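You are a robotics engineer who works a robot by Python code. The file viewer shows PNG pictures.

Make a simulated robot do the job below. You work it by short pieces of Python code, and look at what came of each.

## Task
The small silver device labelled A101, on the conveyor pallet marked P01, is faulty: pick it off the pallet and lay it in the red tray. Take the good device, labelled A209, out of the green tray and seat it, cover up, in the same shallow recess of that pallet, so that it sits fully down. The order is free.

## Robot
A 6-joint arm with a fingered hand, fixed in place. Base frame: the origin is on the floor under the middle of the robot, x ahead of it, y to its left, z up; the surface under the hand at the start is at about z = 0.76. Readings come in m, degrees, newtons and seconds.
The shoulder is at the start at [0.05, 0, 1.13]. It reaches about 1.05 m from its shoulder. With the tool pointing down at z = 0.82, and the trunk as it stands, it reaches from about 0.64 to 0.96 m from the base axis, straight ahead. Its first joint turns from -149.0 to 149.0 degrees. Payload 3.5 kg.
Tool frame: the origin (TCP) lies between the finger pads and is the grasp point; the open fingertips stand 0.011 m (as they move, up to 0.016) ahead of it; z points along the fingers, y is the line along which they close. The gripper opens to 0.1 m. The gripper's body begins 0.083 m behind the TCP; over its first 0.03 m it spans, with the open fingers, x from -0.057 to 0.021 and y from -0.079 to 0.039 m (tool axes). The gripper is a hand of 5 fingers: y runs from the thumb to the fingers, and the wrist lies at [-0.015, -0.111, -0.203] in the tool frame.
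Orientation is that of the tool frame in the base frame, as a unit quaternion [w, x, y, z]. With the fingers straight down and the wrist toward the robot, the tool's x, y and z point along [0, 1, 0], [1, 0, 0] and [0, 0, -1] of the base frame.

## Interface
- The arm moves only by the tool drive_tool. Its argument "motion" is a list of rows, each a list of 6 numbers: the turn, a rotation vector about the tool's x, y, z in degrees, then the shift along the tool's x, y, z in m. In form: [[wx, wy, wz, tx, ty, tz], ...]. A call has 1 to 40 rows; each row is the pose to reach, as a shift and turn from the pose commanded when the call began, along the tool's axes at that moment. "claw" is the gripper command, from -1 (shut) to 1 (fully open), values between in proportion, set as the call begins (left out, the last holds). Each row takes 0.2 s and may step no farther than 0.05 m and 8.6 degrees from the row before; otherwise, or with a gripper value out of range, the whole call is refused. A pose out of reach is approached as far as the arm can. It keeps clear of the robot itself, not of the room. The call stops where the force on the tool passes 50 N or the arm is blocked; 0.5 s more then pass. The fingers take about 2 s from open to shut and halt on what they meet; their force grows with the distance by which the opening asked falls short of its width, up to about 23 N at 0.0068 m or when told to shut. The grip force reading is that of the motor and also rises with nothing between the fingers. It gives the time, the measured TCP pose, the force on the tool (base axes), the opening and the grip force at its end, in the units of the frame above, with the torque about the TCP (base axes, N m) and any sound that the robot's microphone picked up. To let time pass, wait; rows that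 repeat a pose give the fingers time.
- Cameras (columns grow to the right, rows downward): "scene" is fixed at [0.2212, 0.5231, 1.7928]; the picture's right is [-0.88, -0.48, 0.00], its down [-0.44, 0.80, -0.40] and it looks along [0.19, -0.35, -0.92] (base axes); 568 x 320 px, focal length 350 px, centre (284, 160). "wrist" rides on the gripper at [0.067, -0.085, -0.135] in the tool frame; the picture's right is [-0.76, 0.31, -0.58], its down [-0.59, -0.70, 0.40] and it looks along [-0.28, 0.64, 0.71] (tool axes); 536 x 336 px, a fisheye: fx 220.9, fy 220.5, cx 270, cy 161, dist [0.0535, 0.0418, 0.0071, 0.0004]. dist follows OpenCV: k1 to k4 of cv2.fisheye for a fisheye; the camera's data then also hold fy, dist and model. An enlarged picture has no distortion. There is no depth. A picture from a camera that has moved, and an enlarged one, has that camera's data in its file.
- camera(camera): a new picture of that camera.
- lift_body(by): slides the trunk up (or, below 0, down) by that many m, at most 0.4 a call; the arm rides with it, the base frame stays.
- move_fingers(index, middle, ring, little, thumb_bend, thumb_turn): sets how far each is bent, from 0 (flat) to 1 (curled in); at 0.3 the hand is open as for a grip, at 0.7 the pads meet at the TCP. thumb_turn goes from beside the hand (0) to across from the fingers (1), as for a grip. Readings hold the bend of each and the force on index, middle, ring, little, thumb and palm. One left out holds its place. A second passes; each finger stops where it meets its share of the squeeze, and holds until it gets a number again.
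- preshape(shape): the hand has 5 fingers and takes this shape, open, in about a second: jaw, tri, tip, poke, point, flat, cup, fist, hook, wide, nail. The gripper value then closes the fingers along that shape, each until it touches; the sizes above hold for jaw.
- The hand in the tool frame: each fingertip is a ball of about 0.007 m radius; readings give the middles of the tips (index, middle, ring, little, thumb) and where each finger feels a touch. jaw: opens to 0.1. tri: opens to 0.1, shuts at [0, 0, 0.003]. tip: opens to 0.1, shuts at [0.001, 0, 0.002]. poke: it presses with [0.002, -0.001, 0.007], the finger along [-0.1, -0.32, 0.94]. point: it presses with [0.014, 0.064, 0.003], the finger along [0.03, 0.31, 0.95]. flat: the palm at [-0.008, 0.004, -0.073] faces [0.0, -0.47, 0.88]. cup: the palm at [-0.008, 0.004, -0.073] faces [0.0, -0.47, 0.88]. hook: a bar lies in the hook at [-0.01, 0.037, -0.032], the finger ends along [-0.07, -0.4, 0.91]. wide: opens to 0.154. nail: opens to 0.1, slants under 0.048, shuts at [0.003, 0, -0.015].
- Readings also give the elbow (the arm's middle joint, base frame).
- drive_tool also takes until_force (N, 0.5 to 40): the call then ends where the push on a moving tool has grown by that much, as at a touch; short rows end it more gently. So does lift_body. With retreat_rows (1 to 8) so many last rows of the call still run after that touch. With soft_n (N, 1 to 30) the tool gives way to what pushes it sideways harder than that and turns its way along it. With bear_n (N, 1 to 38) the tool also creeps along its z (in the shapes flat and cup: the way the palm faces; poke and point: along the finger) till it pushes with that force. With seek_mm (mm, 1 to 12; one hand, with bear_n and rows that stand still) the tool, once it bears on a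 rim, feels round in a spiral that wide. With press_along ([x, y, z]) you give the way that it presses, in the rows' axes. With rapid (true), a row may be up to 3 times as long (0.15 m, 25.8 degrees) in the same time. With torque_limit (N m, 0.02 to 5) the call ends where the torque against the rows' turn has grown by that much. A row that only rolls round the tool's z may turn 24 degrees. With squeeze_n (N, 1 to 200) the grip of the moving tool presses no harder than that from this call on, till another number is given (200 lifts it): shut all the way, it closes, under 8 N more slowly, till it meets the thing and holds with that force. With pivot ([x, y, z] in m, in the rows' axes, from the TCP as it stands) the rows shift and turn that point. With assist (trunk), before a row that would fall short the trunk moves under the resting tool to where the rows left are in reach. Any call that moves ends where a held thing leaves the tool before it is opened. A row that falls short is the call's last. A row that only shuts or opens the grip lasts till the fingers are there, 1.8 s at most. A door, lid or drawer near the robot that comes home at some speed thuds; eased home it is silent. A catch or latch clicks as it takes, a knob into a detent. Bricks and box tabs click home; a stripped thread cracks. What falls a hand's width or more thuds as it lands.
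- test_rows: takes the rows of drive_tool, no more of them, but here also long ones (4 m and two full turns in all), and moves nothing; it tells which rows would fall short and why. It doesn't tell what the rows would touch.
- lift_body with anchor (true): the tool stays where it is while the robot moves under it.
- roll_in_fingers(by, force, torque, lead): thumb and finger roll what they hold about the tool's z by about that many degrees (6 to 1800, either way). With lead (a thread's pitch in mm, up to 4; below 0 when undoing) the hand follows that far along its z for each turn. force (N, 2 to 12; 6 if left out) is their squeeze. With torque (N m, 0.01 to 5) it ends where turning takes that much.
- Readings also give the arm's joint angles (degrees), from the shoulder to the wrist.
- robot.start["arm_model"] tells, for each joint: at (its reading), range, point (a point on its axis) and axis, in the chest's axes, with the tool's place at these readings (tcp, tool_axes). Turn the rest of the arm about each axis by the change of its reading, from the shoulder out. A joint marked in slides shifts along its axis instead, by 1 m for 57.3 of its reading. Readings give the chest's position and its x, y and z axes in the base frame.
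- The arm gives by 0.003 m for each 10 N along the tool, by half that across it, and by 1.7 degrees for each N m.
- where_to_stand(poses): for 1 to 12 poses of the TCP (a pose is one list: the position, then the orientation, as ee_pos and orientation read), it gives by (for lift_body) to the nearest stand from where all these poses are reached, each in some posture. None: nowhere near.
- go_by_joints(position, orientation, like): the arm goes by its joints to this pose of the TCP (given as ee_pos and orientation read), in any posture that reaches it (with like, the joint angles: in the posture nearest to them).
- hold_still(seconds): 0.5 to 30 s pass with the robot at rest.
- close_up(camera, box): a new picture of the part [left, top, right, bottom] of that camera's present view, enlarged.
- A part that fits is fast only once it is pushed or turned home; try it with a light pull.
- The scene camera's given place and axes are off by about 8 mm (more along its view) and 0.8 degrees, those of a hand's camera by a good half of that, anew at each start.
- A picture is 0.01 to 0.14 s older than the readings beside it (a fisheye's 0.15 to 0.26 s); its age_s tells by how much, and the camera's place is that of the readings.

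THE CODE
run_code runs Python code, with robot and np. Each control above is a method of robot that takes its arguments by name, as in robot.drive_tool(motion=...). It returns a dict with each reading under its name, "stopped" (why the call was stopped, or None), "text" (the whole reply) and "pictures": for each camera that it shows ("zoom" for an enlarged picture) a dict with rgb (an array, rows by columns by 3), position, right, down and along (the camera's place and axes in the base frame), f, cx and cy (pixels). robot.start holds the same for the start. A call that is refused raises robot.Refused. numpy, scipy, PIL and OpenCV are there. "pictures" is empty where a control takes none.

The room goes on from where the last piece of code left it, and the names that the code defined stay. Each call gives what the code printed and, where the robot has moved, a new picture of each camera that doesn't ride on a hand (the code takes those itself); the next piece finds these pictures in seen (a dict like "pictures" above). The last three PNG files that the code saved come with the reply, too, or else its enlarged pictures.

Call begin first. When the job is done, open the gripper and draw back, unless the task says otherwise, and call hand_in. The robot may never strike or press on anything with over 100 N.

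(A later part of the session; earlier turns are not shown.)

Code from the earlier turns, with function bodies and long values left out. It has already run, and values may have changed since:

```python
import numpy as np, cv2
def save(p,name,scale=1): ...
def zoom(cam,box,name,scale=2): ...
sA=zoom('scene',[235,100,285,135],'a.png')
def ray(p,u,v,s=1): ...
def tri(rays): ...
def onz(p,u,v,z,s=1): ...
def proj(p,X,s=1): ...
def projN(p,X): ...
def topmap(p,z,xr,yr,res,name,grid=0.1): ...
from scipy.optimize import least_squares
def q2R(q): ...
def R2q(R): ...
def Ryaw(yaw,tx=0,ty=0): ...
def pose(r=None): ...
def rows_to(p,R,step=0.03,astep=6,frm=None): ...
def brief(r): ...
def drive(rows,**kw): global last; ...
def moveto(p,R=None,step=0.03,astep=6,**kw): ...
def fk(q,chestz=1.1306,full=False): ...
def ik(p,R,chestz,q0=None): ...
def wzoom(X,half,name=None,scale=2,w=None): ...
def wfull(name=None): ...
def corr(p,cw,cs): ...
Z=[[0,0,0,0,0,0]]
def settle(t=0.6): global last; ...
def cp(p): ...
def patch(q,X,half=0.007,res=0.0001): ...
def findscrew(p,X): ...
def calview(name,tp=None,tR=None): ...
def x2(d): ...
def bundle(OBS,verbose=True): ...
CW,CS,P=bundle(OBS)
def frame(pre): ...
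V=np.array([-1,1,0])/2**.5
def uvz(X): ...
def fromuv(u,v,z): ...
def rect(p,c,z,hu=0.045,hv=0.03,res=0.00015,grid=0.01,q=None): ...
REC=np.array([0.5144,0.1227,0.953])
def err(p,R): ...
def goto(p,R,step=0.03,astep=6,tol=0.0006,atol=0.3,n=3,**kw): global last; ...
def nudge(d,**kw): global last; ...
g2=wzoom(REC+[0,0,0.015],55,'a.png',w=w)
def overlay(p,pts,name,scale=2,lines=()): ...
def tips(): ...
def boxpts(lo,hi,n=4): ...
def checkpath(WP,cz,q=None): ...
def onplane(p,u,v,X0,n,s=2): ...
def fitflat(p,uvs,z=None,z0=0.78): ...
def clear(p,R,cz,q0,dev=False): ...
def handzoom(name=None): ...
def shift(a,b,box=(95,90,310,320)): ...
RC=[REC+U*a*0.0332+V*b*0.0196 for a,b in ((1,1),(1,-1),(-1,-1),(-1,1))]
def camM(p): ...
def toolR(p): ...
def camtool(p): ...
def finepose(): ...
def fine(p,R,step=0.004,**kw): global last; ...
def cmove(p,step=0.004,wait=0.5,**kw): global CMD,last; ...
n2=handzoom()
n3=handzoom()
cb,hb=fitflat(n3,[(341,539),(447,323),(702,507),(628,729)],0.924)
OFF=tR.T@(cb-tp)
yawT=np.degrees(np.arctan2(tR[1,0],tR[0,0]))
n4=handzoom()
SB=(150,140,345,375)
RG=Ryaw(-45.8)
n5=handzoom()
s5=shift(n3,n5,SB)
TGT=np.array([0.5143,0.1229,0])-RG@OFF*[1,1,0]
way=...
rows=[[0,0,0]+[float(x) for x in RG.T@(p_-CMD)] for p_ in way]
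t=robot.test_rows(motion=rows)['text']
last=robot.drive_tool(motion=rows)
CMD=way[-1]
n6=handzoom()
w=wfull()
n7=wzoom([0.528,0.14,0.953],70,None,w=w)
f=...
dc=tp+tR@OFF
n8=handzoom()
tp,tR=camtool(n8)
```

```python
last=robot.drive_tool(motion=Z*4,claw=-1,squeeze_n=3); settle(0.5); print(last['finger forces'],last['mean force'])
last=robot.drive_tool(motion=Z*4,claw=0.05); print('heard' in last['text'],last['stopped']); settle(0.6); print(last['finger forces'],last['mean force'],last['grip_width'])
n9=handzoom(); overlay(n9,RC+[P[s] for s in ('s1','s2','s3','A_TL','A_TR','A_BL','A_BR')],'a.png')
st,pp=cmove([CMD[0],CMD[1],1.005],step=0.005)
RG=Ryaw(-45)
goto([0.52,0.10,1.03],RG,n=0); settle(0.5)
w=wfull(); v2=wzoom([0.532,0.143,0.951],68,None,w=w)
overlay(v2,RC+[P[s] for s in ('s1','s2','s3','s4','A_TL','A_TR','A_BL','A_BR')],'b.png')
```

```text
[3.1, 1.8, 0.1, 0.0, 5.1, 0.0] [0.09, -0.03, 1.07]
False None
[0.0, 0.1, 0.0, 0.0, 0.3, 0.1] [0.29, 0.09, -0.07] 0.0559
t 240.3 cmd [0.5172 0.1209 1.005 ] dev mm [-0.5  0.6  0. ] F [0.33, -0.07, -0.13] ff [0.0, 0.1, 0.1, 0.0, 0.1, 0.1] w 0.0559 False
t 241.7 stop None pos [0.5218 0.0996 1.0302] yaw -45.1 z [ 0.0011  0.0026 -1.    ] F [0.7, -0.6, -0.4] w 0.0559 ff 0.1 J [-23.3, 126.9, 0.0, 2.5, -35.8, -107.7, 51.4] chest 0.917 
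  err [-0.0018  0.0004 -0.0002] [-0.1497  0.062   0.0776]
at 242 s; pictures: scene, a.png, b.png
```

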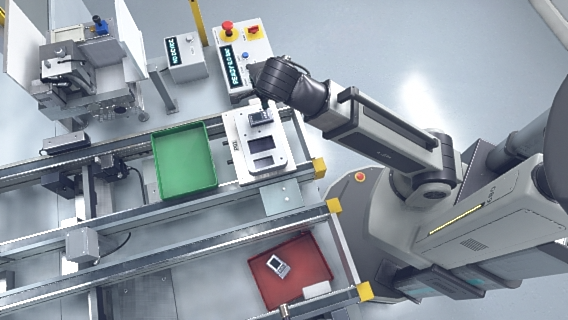

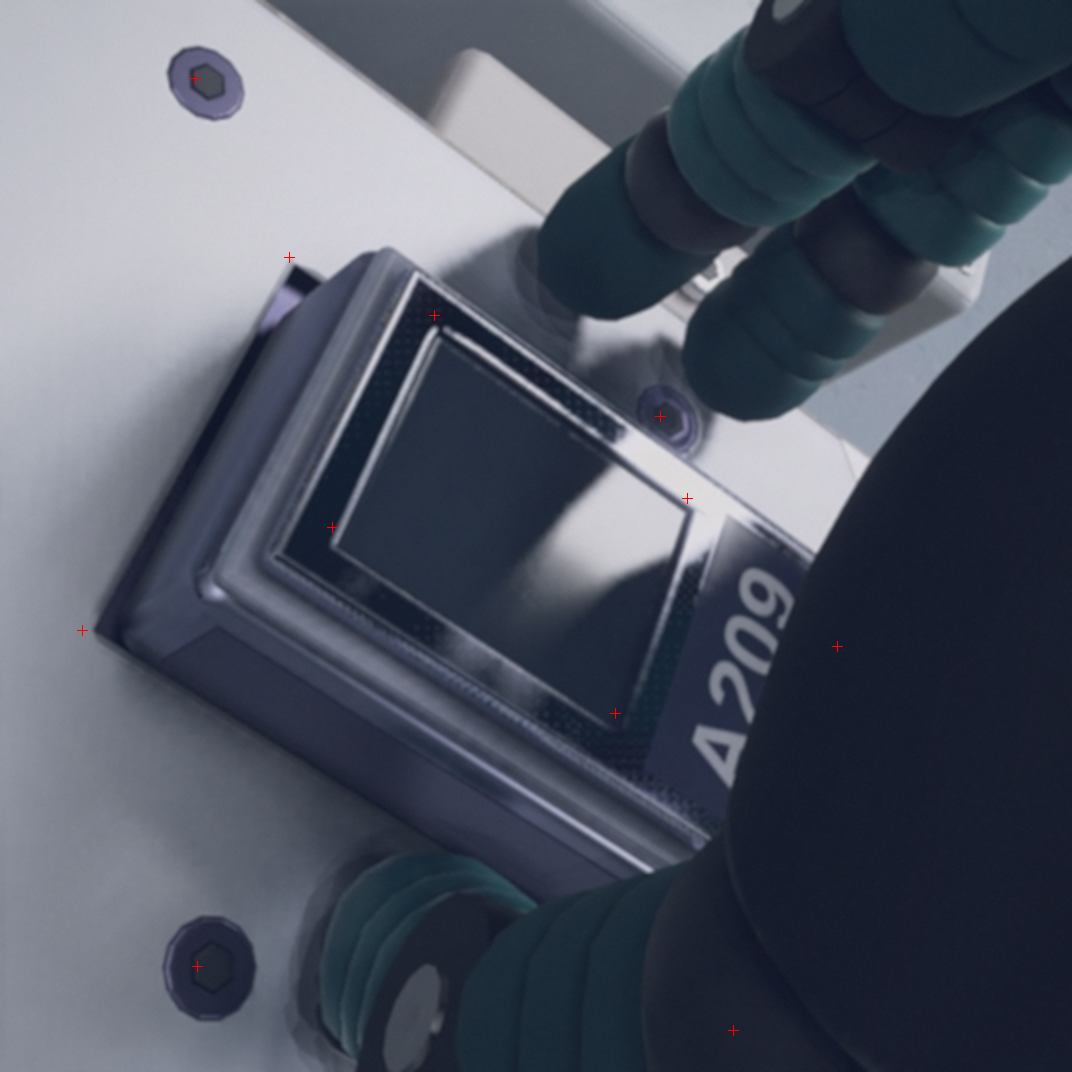

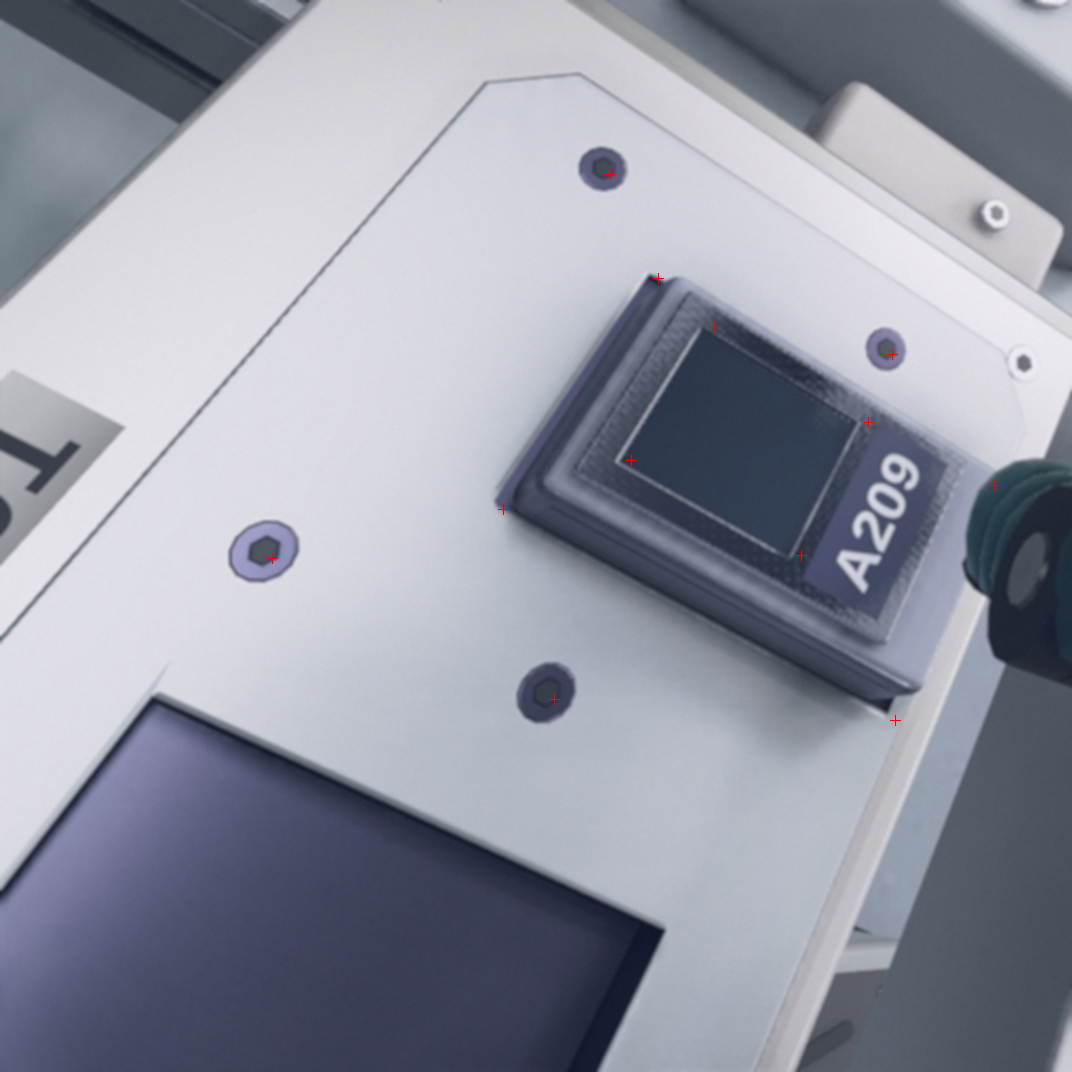

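```python
goto([0.57,0.14,1.04],Ryaw(0,0,-22),n=0); settle(0.5)
w=wfull(); v7=wzoom([0.532,0.143,0.951],68,'a.png',w=w)
goto([0.55,0.20,1.05],Ryaw(65,22),n=0); settle(0.5)
w=wfull(); v5=wzoom([0.532,0.143,0.951],68,'b.png',w=w)
```

```text
t 244.8 stop None pos [0.5706 0.1382 1.0394] yaw 0.0 z [ 0.0028 -0.3723 -0.9281] F [0.0, -0.2, -0.6] w 0.0559 ff 0.0 J [-25.9, 124.7, 0.0, 4.2, -32.1, -94.6, 7.0] chest 0.917 
  err [-0.0006  0.0018  0.0006] [-0.1432  0.1591 -0.0309]
t 248.6 stop None pos [0.5481 0.2012 1.0496] yaw 65.1 z [-0.1618 -0.3402 -0.9263] F [-0.3, -0.9, 0.2] w 0.0559 ff 0.1 J [-18.7, 124.2, 0.0, 9.3, 11.8, -113.6, -40.6] chest 0.917 
  err [ 0.0019 -0.0012  0.0004] [ 0.0425 -0.2159 -0.0092]
at 249 s; pictures: scene, a.png, b.png
```

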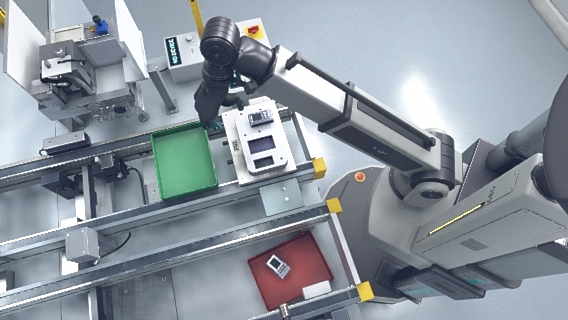

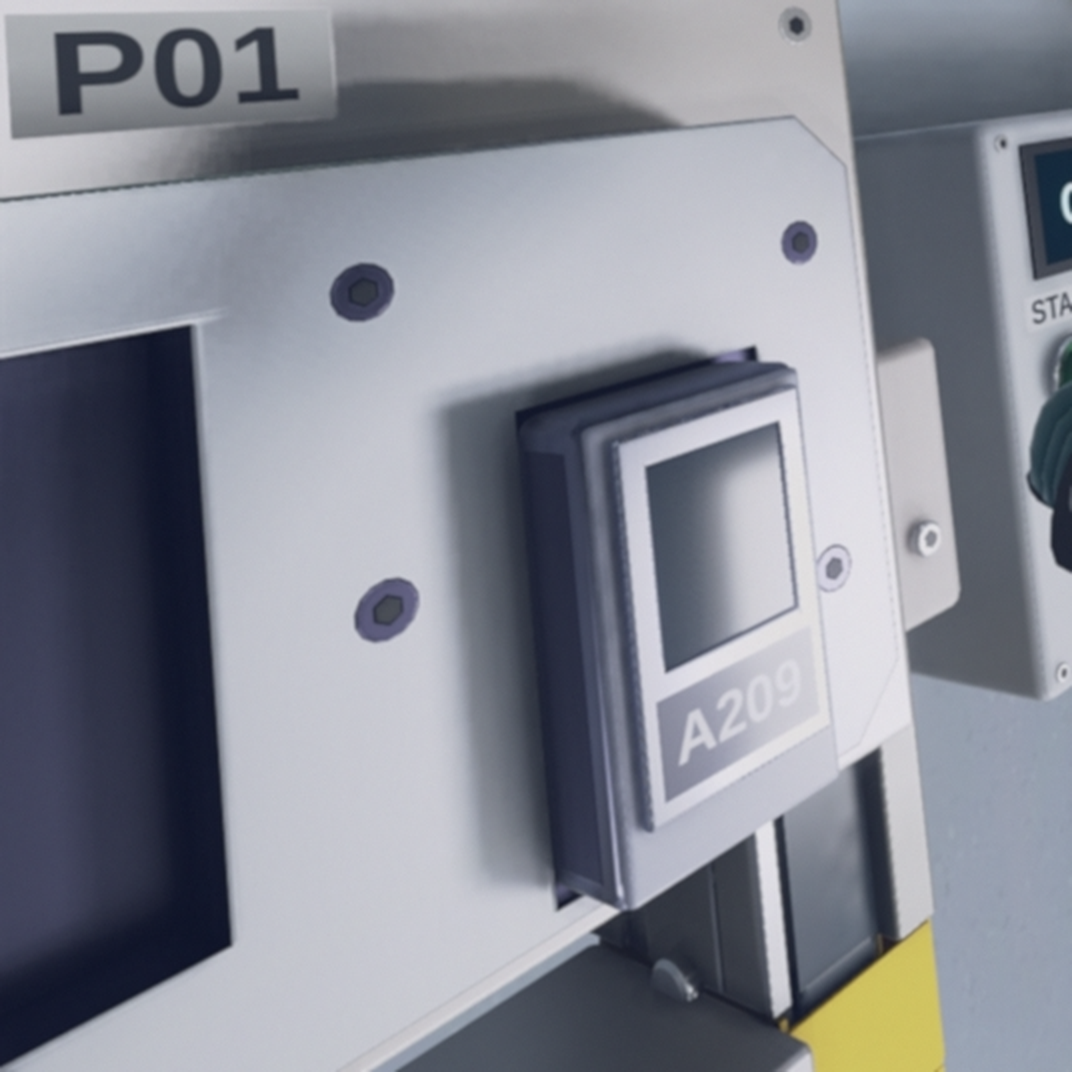

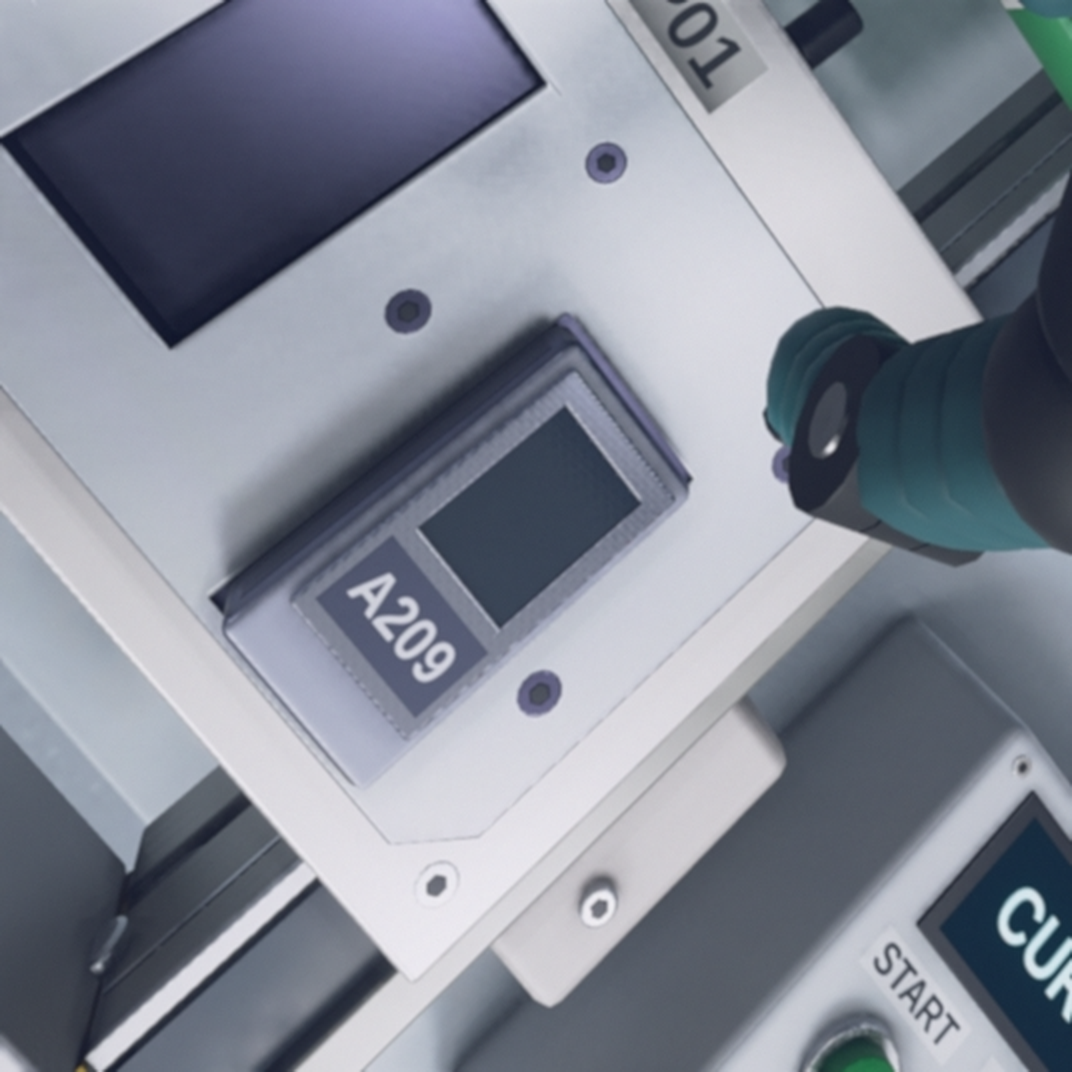

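```python
def align(p,o):
    def f(x):
        q=corr(p,CW+x,CS); return np.r_[np.concatenate([proj(q,P[n],2)-np.array(uv) for n,uv in o.items()]),x[:3]/0.001,x[3:]/0.002]
    return corr(p,CW+least_squares(f,np.zeros(6),x_scale=0.001).x,CS)
VW=[(align(v2,{'s1':(603,168),'s2':(886,348),'s3':(546,692),'s4':(264,551)}),[(617,460),(703,326),(860,422),(791,558)]),
(align(v7,{'s1':(799,242),'s2':(834,567),'s3':(387,609),'s4':(362,292)}),[(645,467),(779,421),(798,607),(666,674)]),
(align(v5,{'s2':(539,693),'s3':(408,311),'s4':(606,162),'bs':(436,884)}),[(566,405),(641,505),(499,629),(418,527)])]
for i,k in enumerate(('A_TL','A_TR','A_BR','A_BL')):
    X,e=tri([ray(q,*uv[i],2) for q,uv in VW]); print(k,'A209 minus A101 (u,v,z) mm',np.round(uvz(X-P[k])*1000,1),e)
goto([0.60,0.15,1.12],Ryaw(0),n=0)
last=robot.lift_body(by=0.10); brief(last)
last=robot.preshape(shape='jaw'); last=robot.drive_tool(motion=Z*3,claw=1.0,squeeze_n=200); settle(1.5); brief(last)
zoom('scene',[235,100,285,135],'a.png'); zoom('scene',[130,80,380,320],'b.png'); zoom('scene',[160,10,290,110],'c.png');
```

```text
A_TL A209 minus A101 (u,v,z) mm [ 0.   1.1 -0.3] [0.0002, 0.0001, 0.0]
A_TR A209 minus A101 (u,v,z) mm [ 0.   0.9 -0.3] [0.0001, 0.0, 0.0001]
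A_BR A209 minus A101 (u,v,z) mm [0.3 1.4 0.8] [0.0003, 0.0001, 0.0002]
A_BL A209 minus A101 (u,v,z) mm [0.2 1.6 0.9] [0.0003, 0.0001, 0.0002]
t 252.3 stop None pos [0.6004 0.1496 1.1195] yaw 0.4 z [-0.0057  0.0028 -1.    ] F [-0.6, -0.4, -0.7] w 0.0559 ff 0.1 J [-16.7, 131.3, 0.0, 7.6, -9.7, -95.7, 12.4] chest 0.917 
  err [-0.0004  0.0004  0.0005] [-0.162  -0.3239 -0.4049]
t 255.3 stop None pos [0.5989 0.148  1.2182] yaw 0.4 z [-0.0057  0.0028 -1.    ] F [-0.4, -0.9, 0.1] w 0.0559 ff 0.0 J [-16.7, 131.5, 0.0, 7.7, -9.7, -95.9, 12.4] chest 1.0153 
t 258.5 stop None pos [0.5987 0.1485 1.2195] yaw 0.4 z [-0.0057  0.0028 -1.    ] F [0.8, 0.3, 0.0] w 0.1002 ff 0.0 J [-16.7, 131.5, 0.0, 7.8, -9.7, -95.9, 12.4] chest 1.0149
at 259 s; pictures: scene, a.png, b.png, c.png
```

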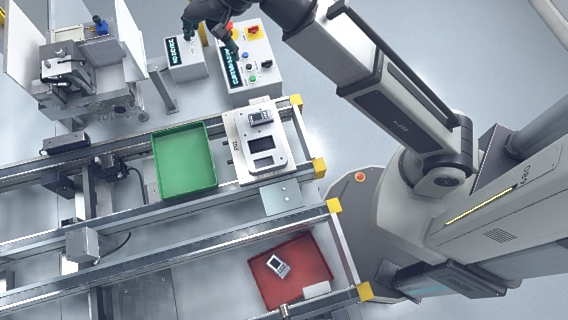

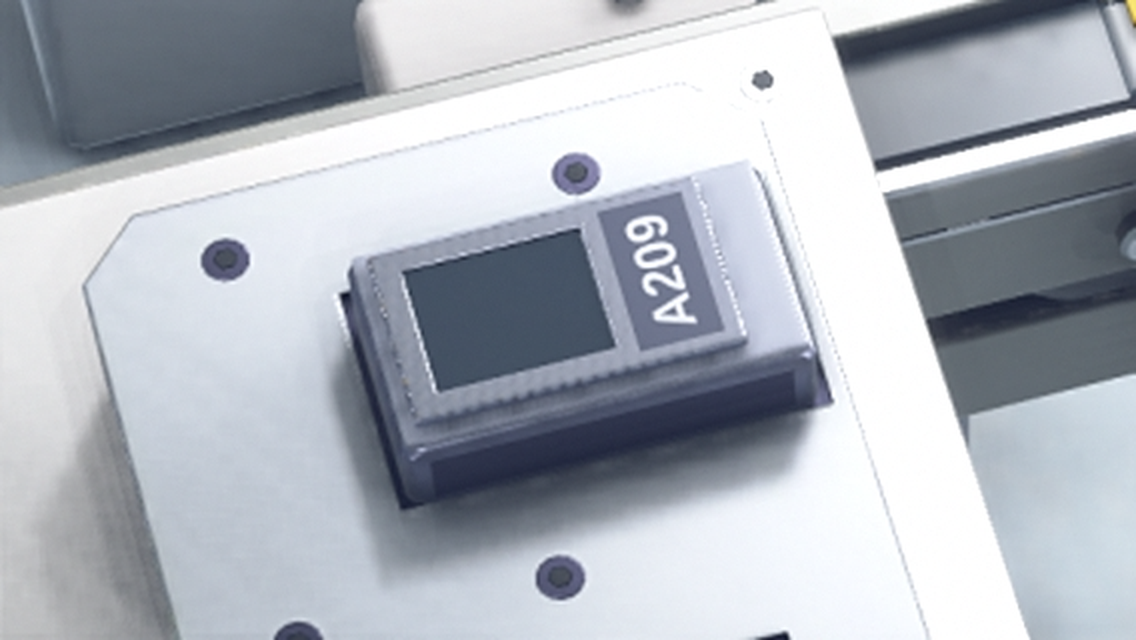

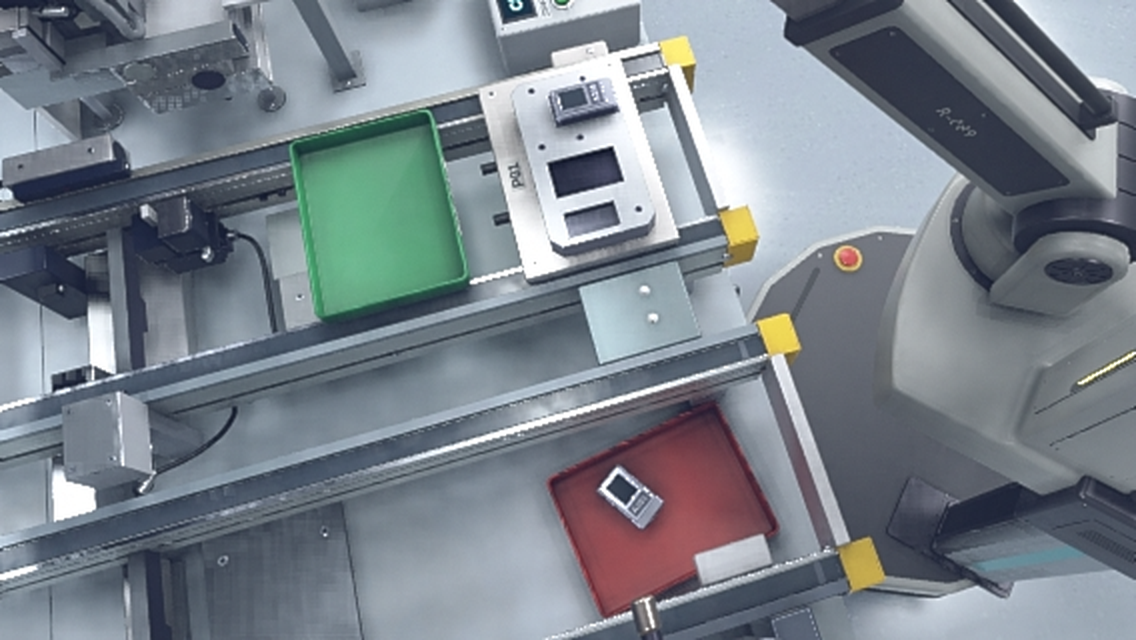

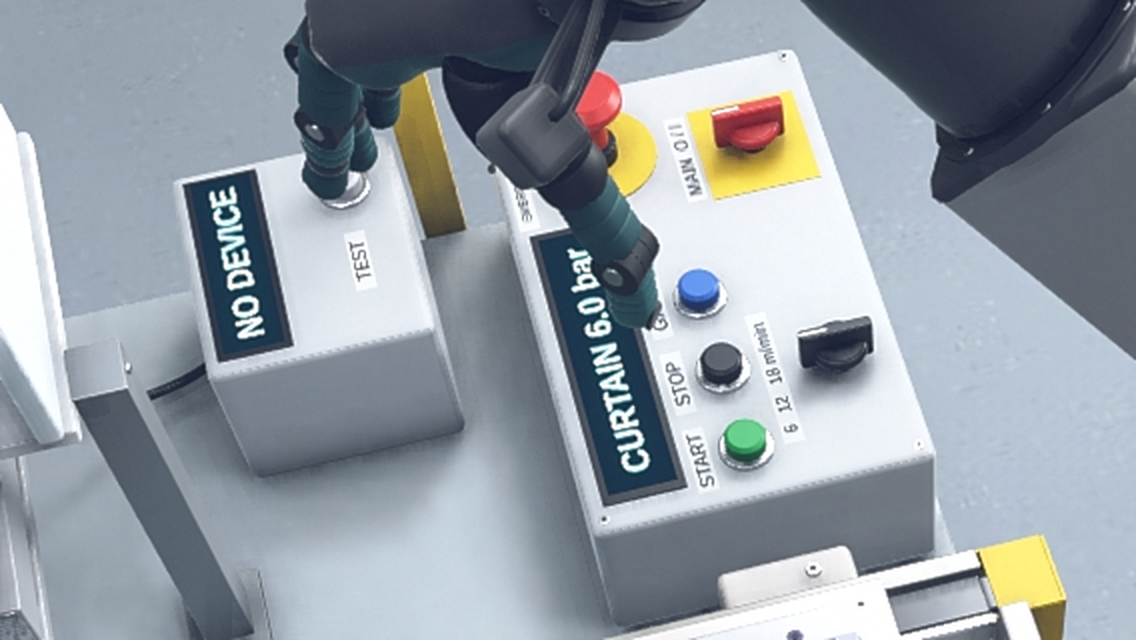

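```python
sA2=zoom('scene',[235,100,285,135],'a.png')
ga=cv2.resize(cv2.cvtColor(sA['rgb'],cv2.COLOR_RGB2GRAY).astype(np.float32),None,fx=4,fy=4,interpolation=cv2.INTER_CUBIC)
gb=cv2.resize(cv2.cvtColor(sA2['rgb'],cv2.COLOR_RGB2GRAY).astype(np.float32),None,fx=4,fy=4,interpolation=cv2.INTER_CUBIC)
q=cp(sA); print('px(2x) per mm of z',proj(q,REC+[0,0,0.019],2)-proj(q,REC+[0,0,0.018],2),'per mm of v',proj(q,REC+V*0.001,2)-proj(q,REC,2))
for n,(u,v) in {'screw1':(226,259),'screw3':(560,577),'scr TL':(436,385),'scr TR':(401,265),'scr BR':(580,222),'scr BL':(615,341),'cover label end L':(742,332),'body label end L':(800,352),'body label end R':(735,165),'body top end L':(415,440)}.items():
    u*=2;v*=2;r=30
    m=cv2.matchTemplate(gb[v-r-30:v+r+30,u-r-30:u+r+30],ga[v-r:v+r,u-r:u+r],cv2.TM_CCOEFF_NORMED); _,mx,_,loc=cv2.minMaxLoc(m); print(n,(np.array(loc)-30)/2,round(mx,2))
```

```text
px(2x) per mm of z [-0.3461 -3.4877] per mm of v [1.7141 5.5696]
screw1 [0. 0.] 0.99
screw3 [0. 0.] 0.99
scr TL [1. 6.] 0.96
scr TR [0.5 6.5] 0.98
scr BR [1. 6.] 0.99
scr BL [1.5 6. ] 0.99
cover label end L [1. 6.] 0.97
body label end L [0.5 5.5] 0.98
body label end R [0.5 6. ] 0.99
body top end L [1.5 6.5] 0.96
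at 259 s; pictures: a.png
```

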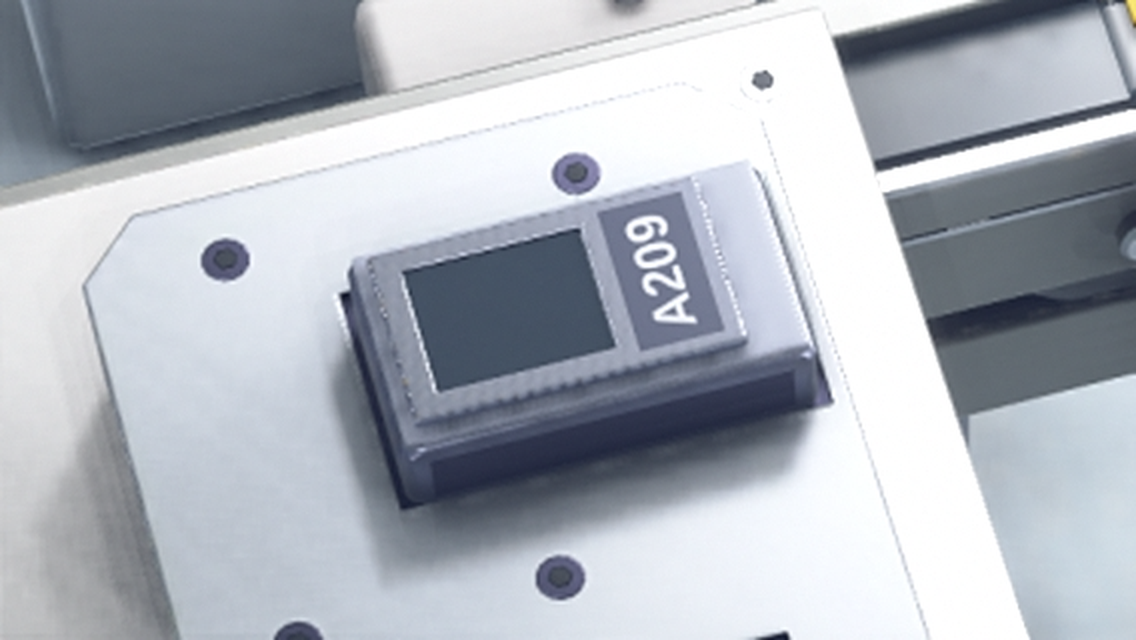

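Request:
hand_in()

```text
Handed in.
```

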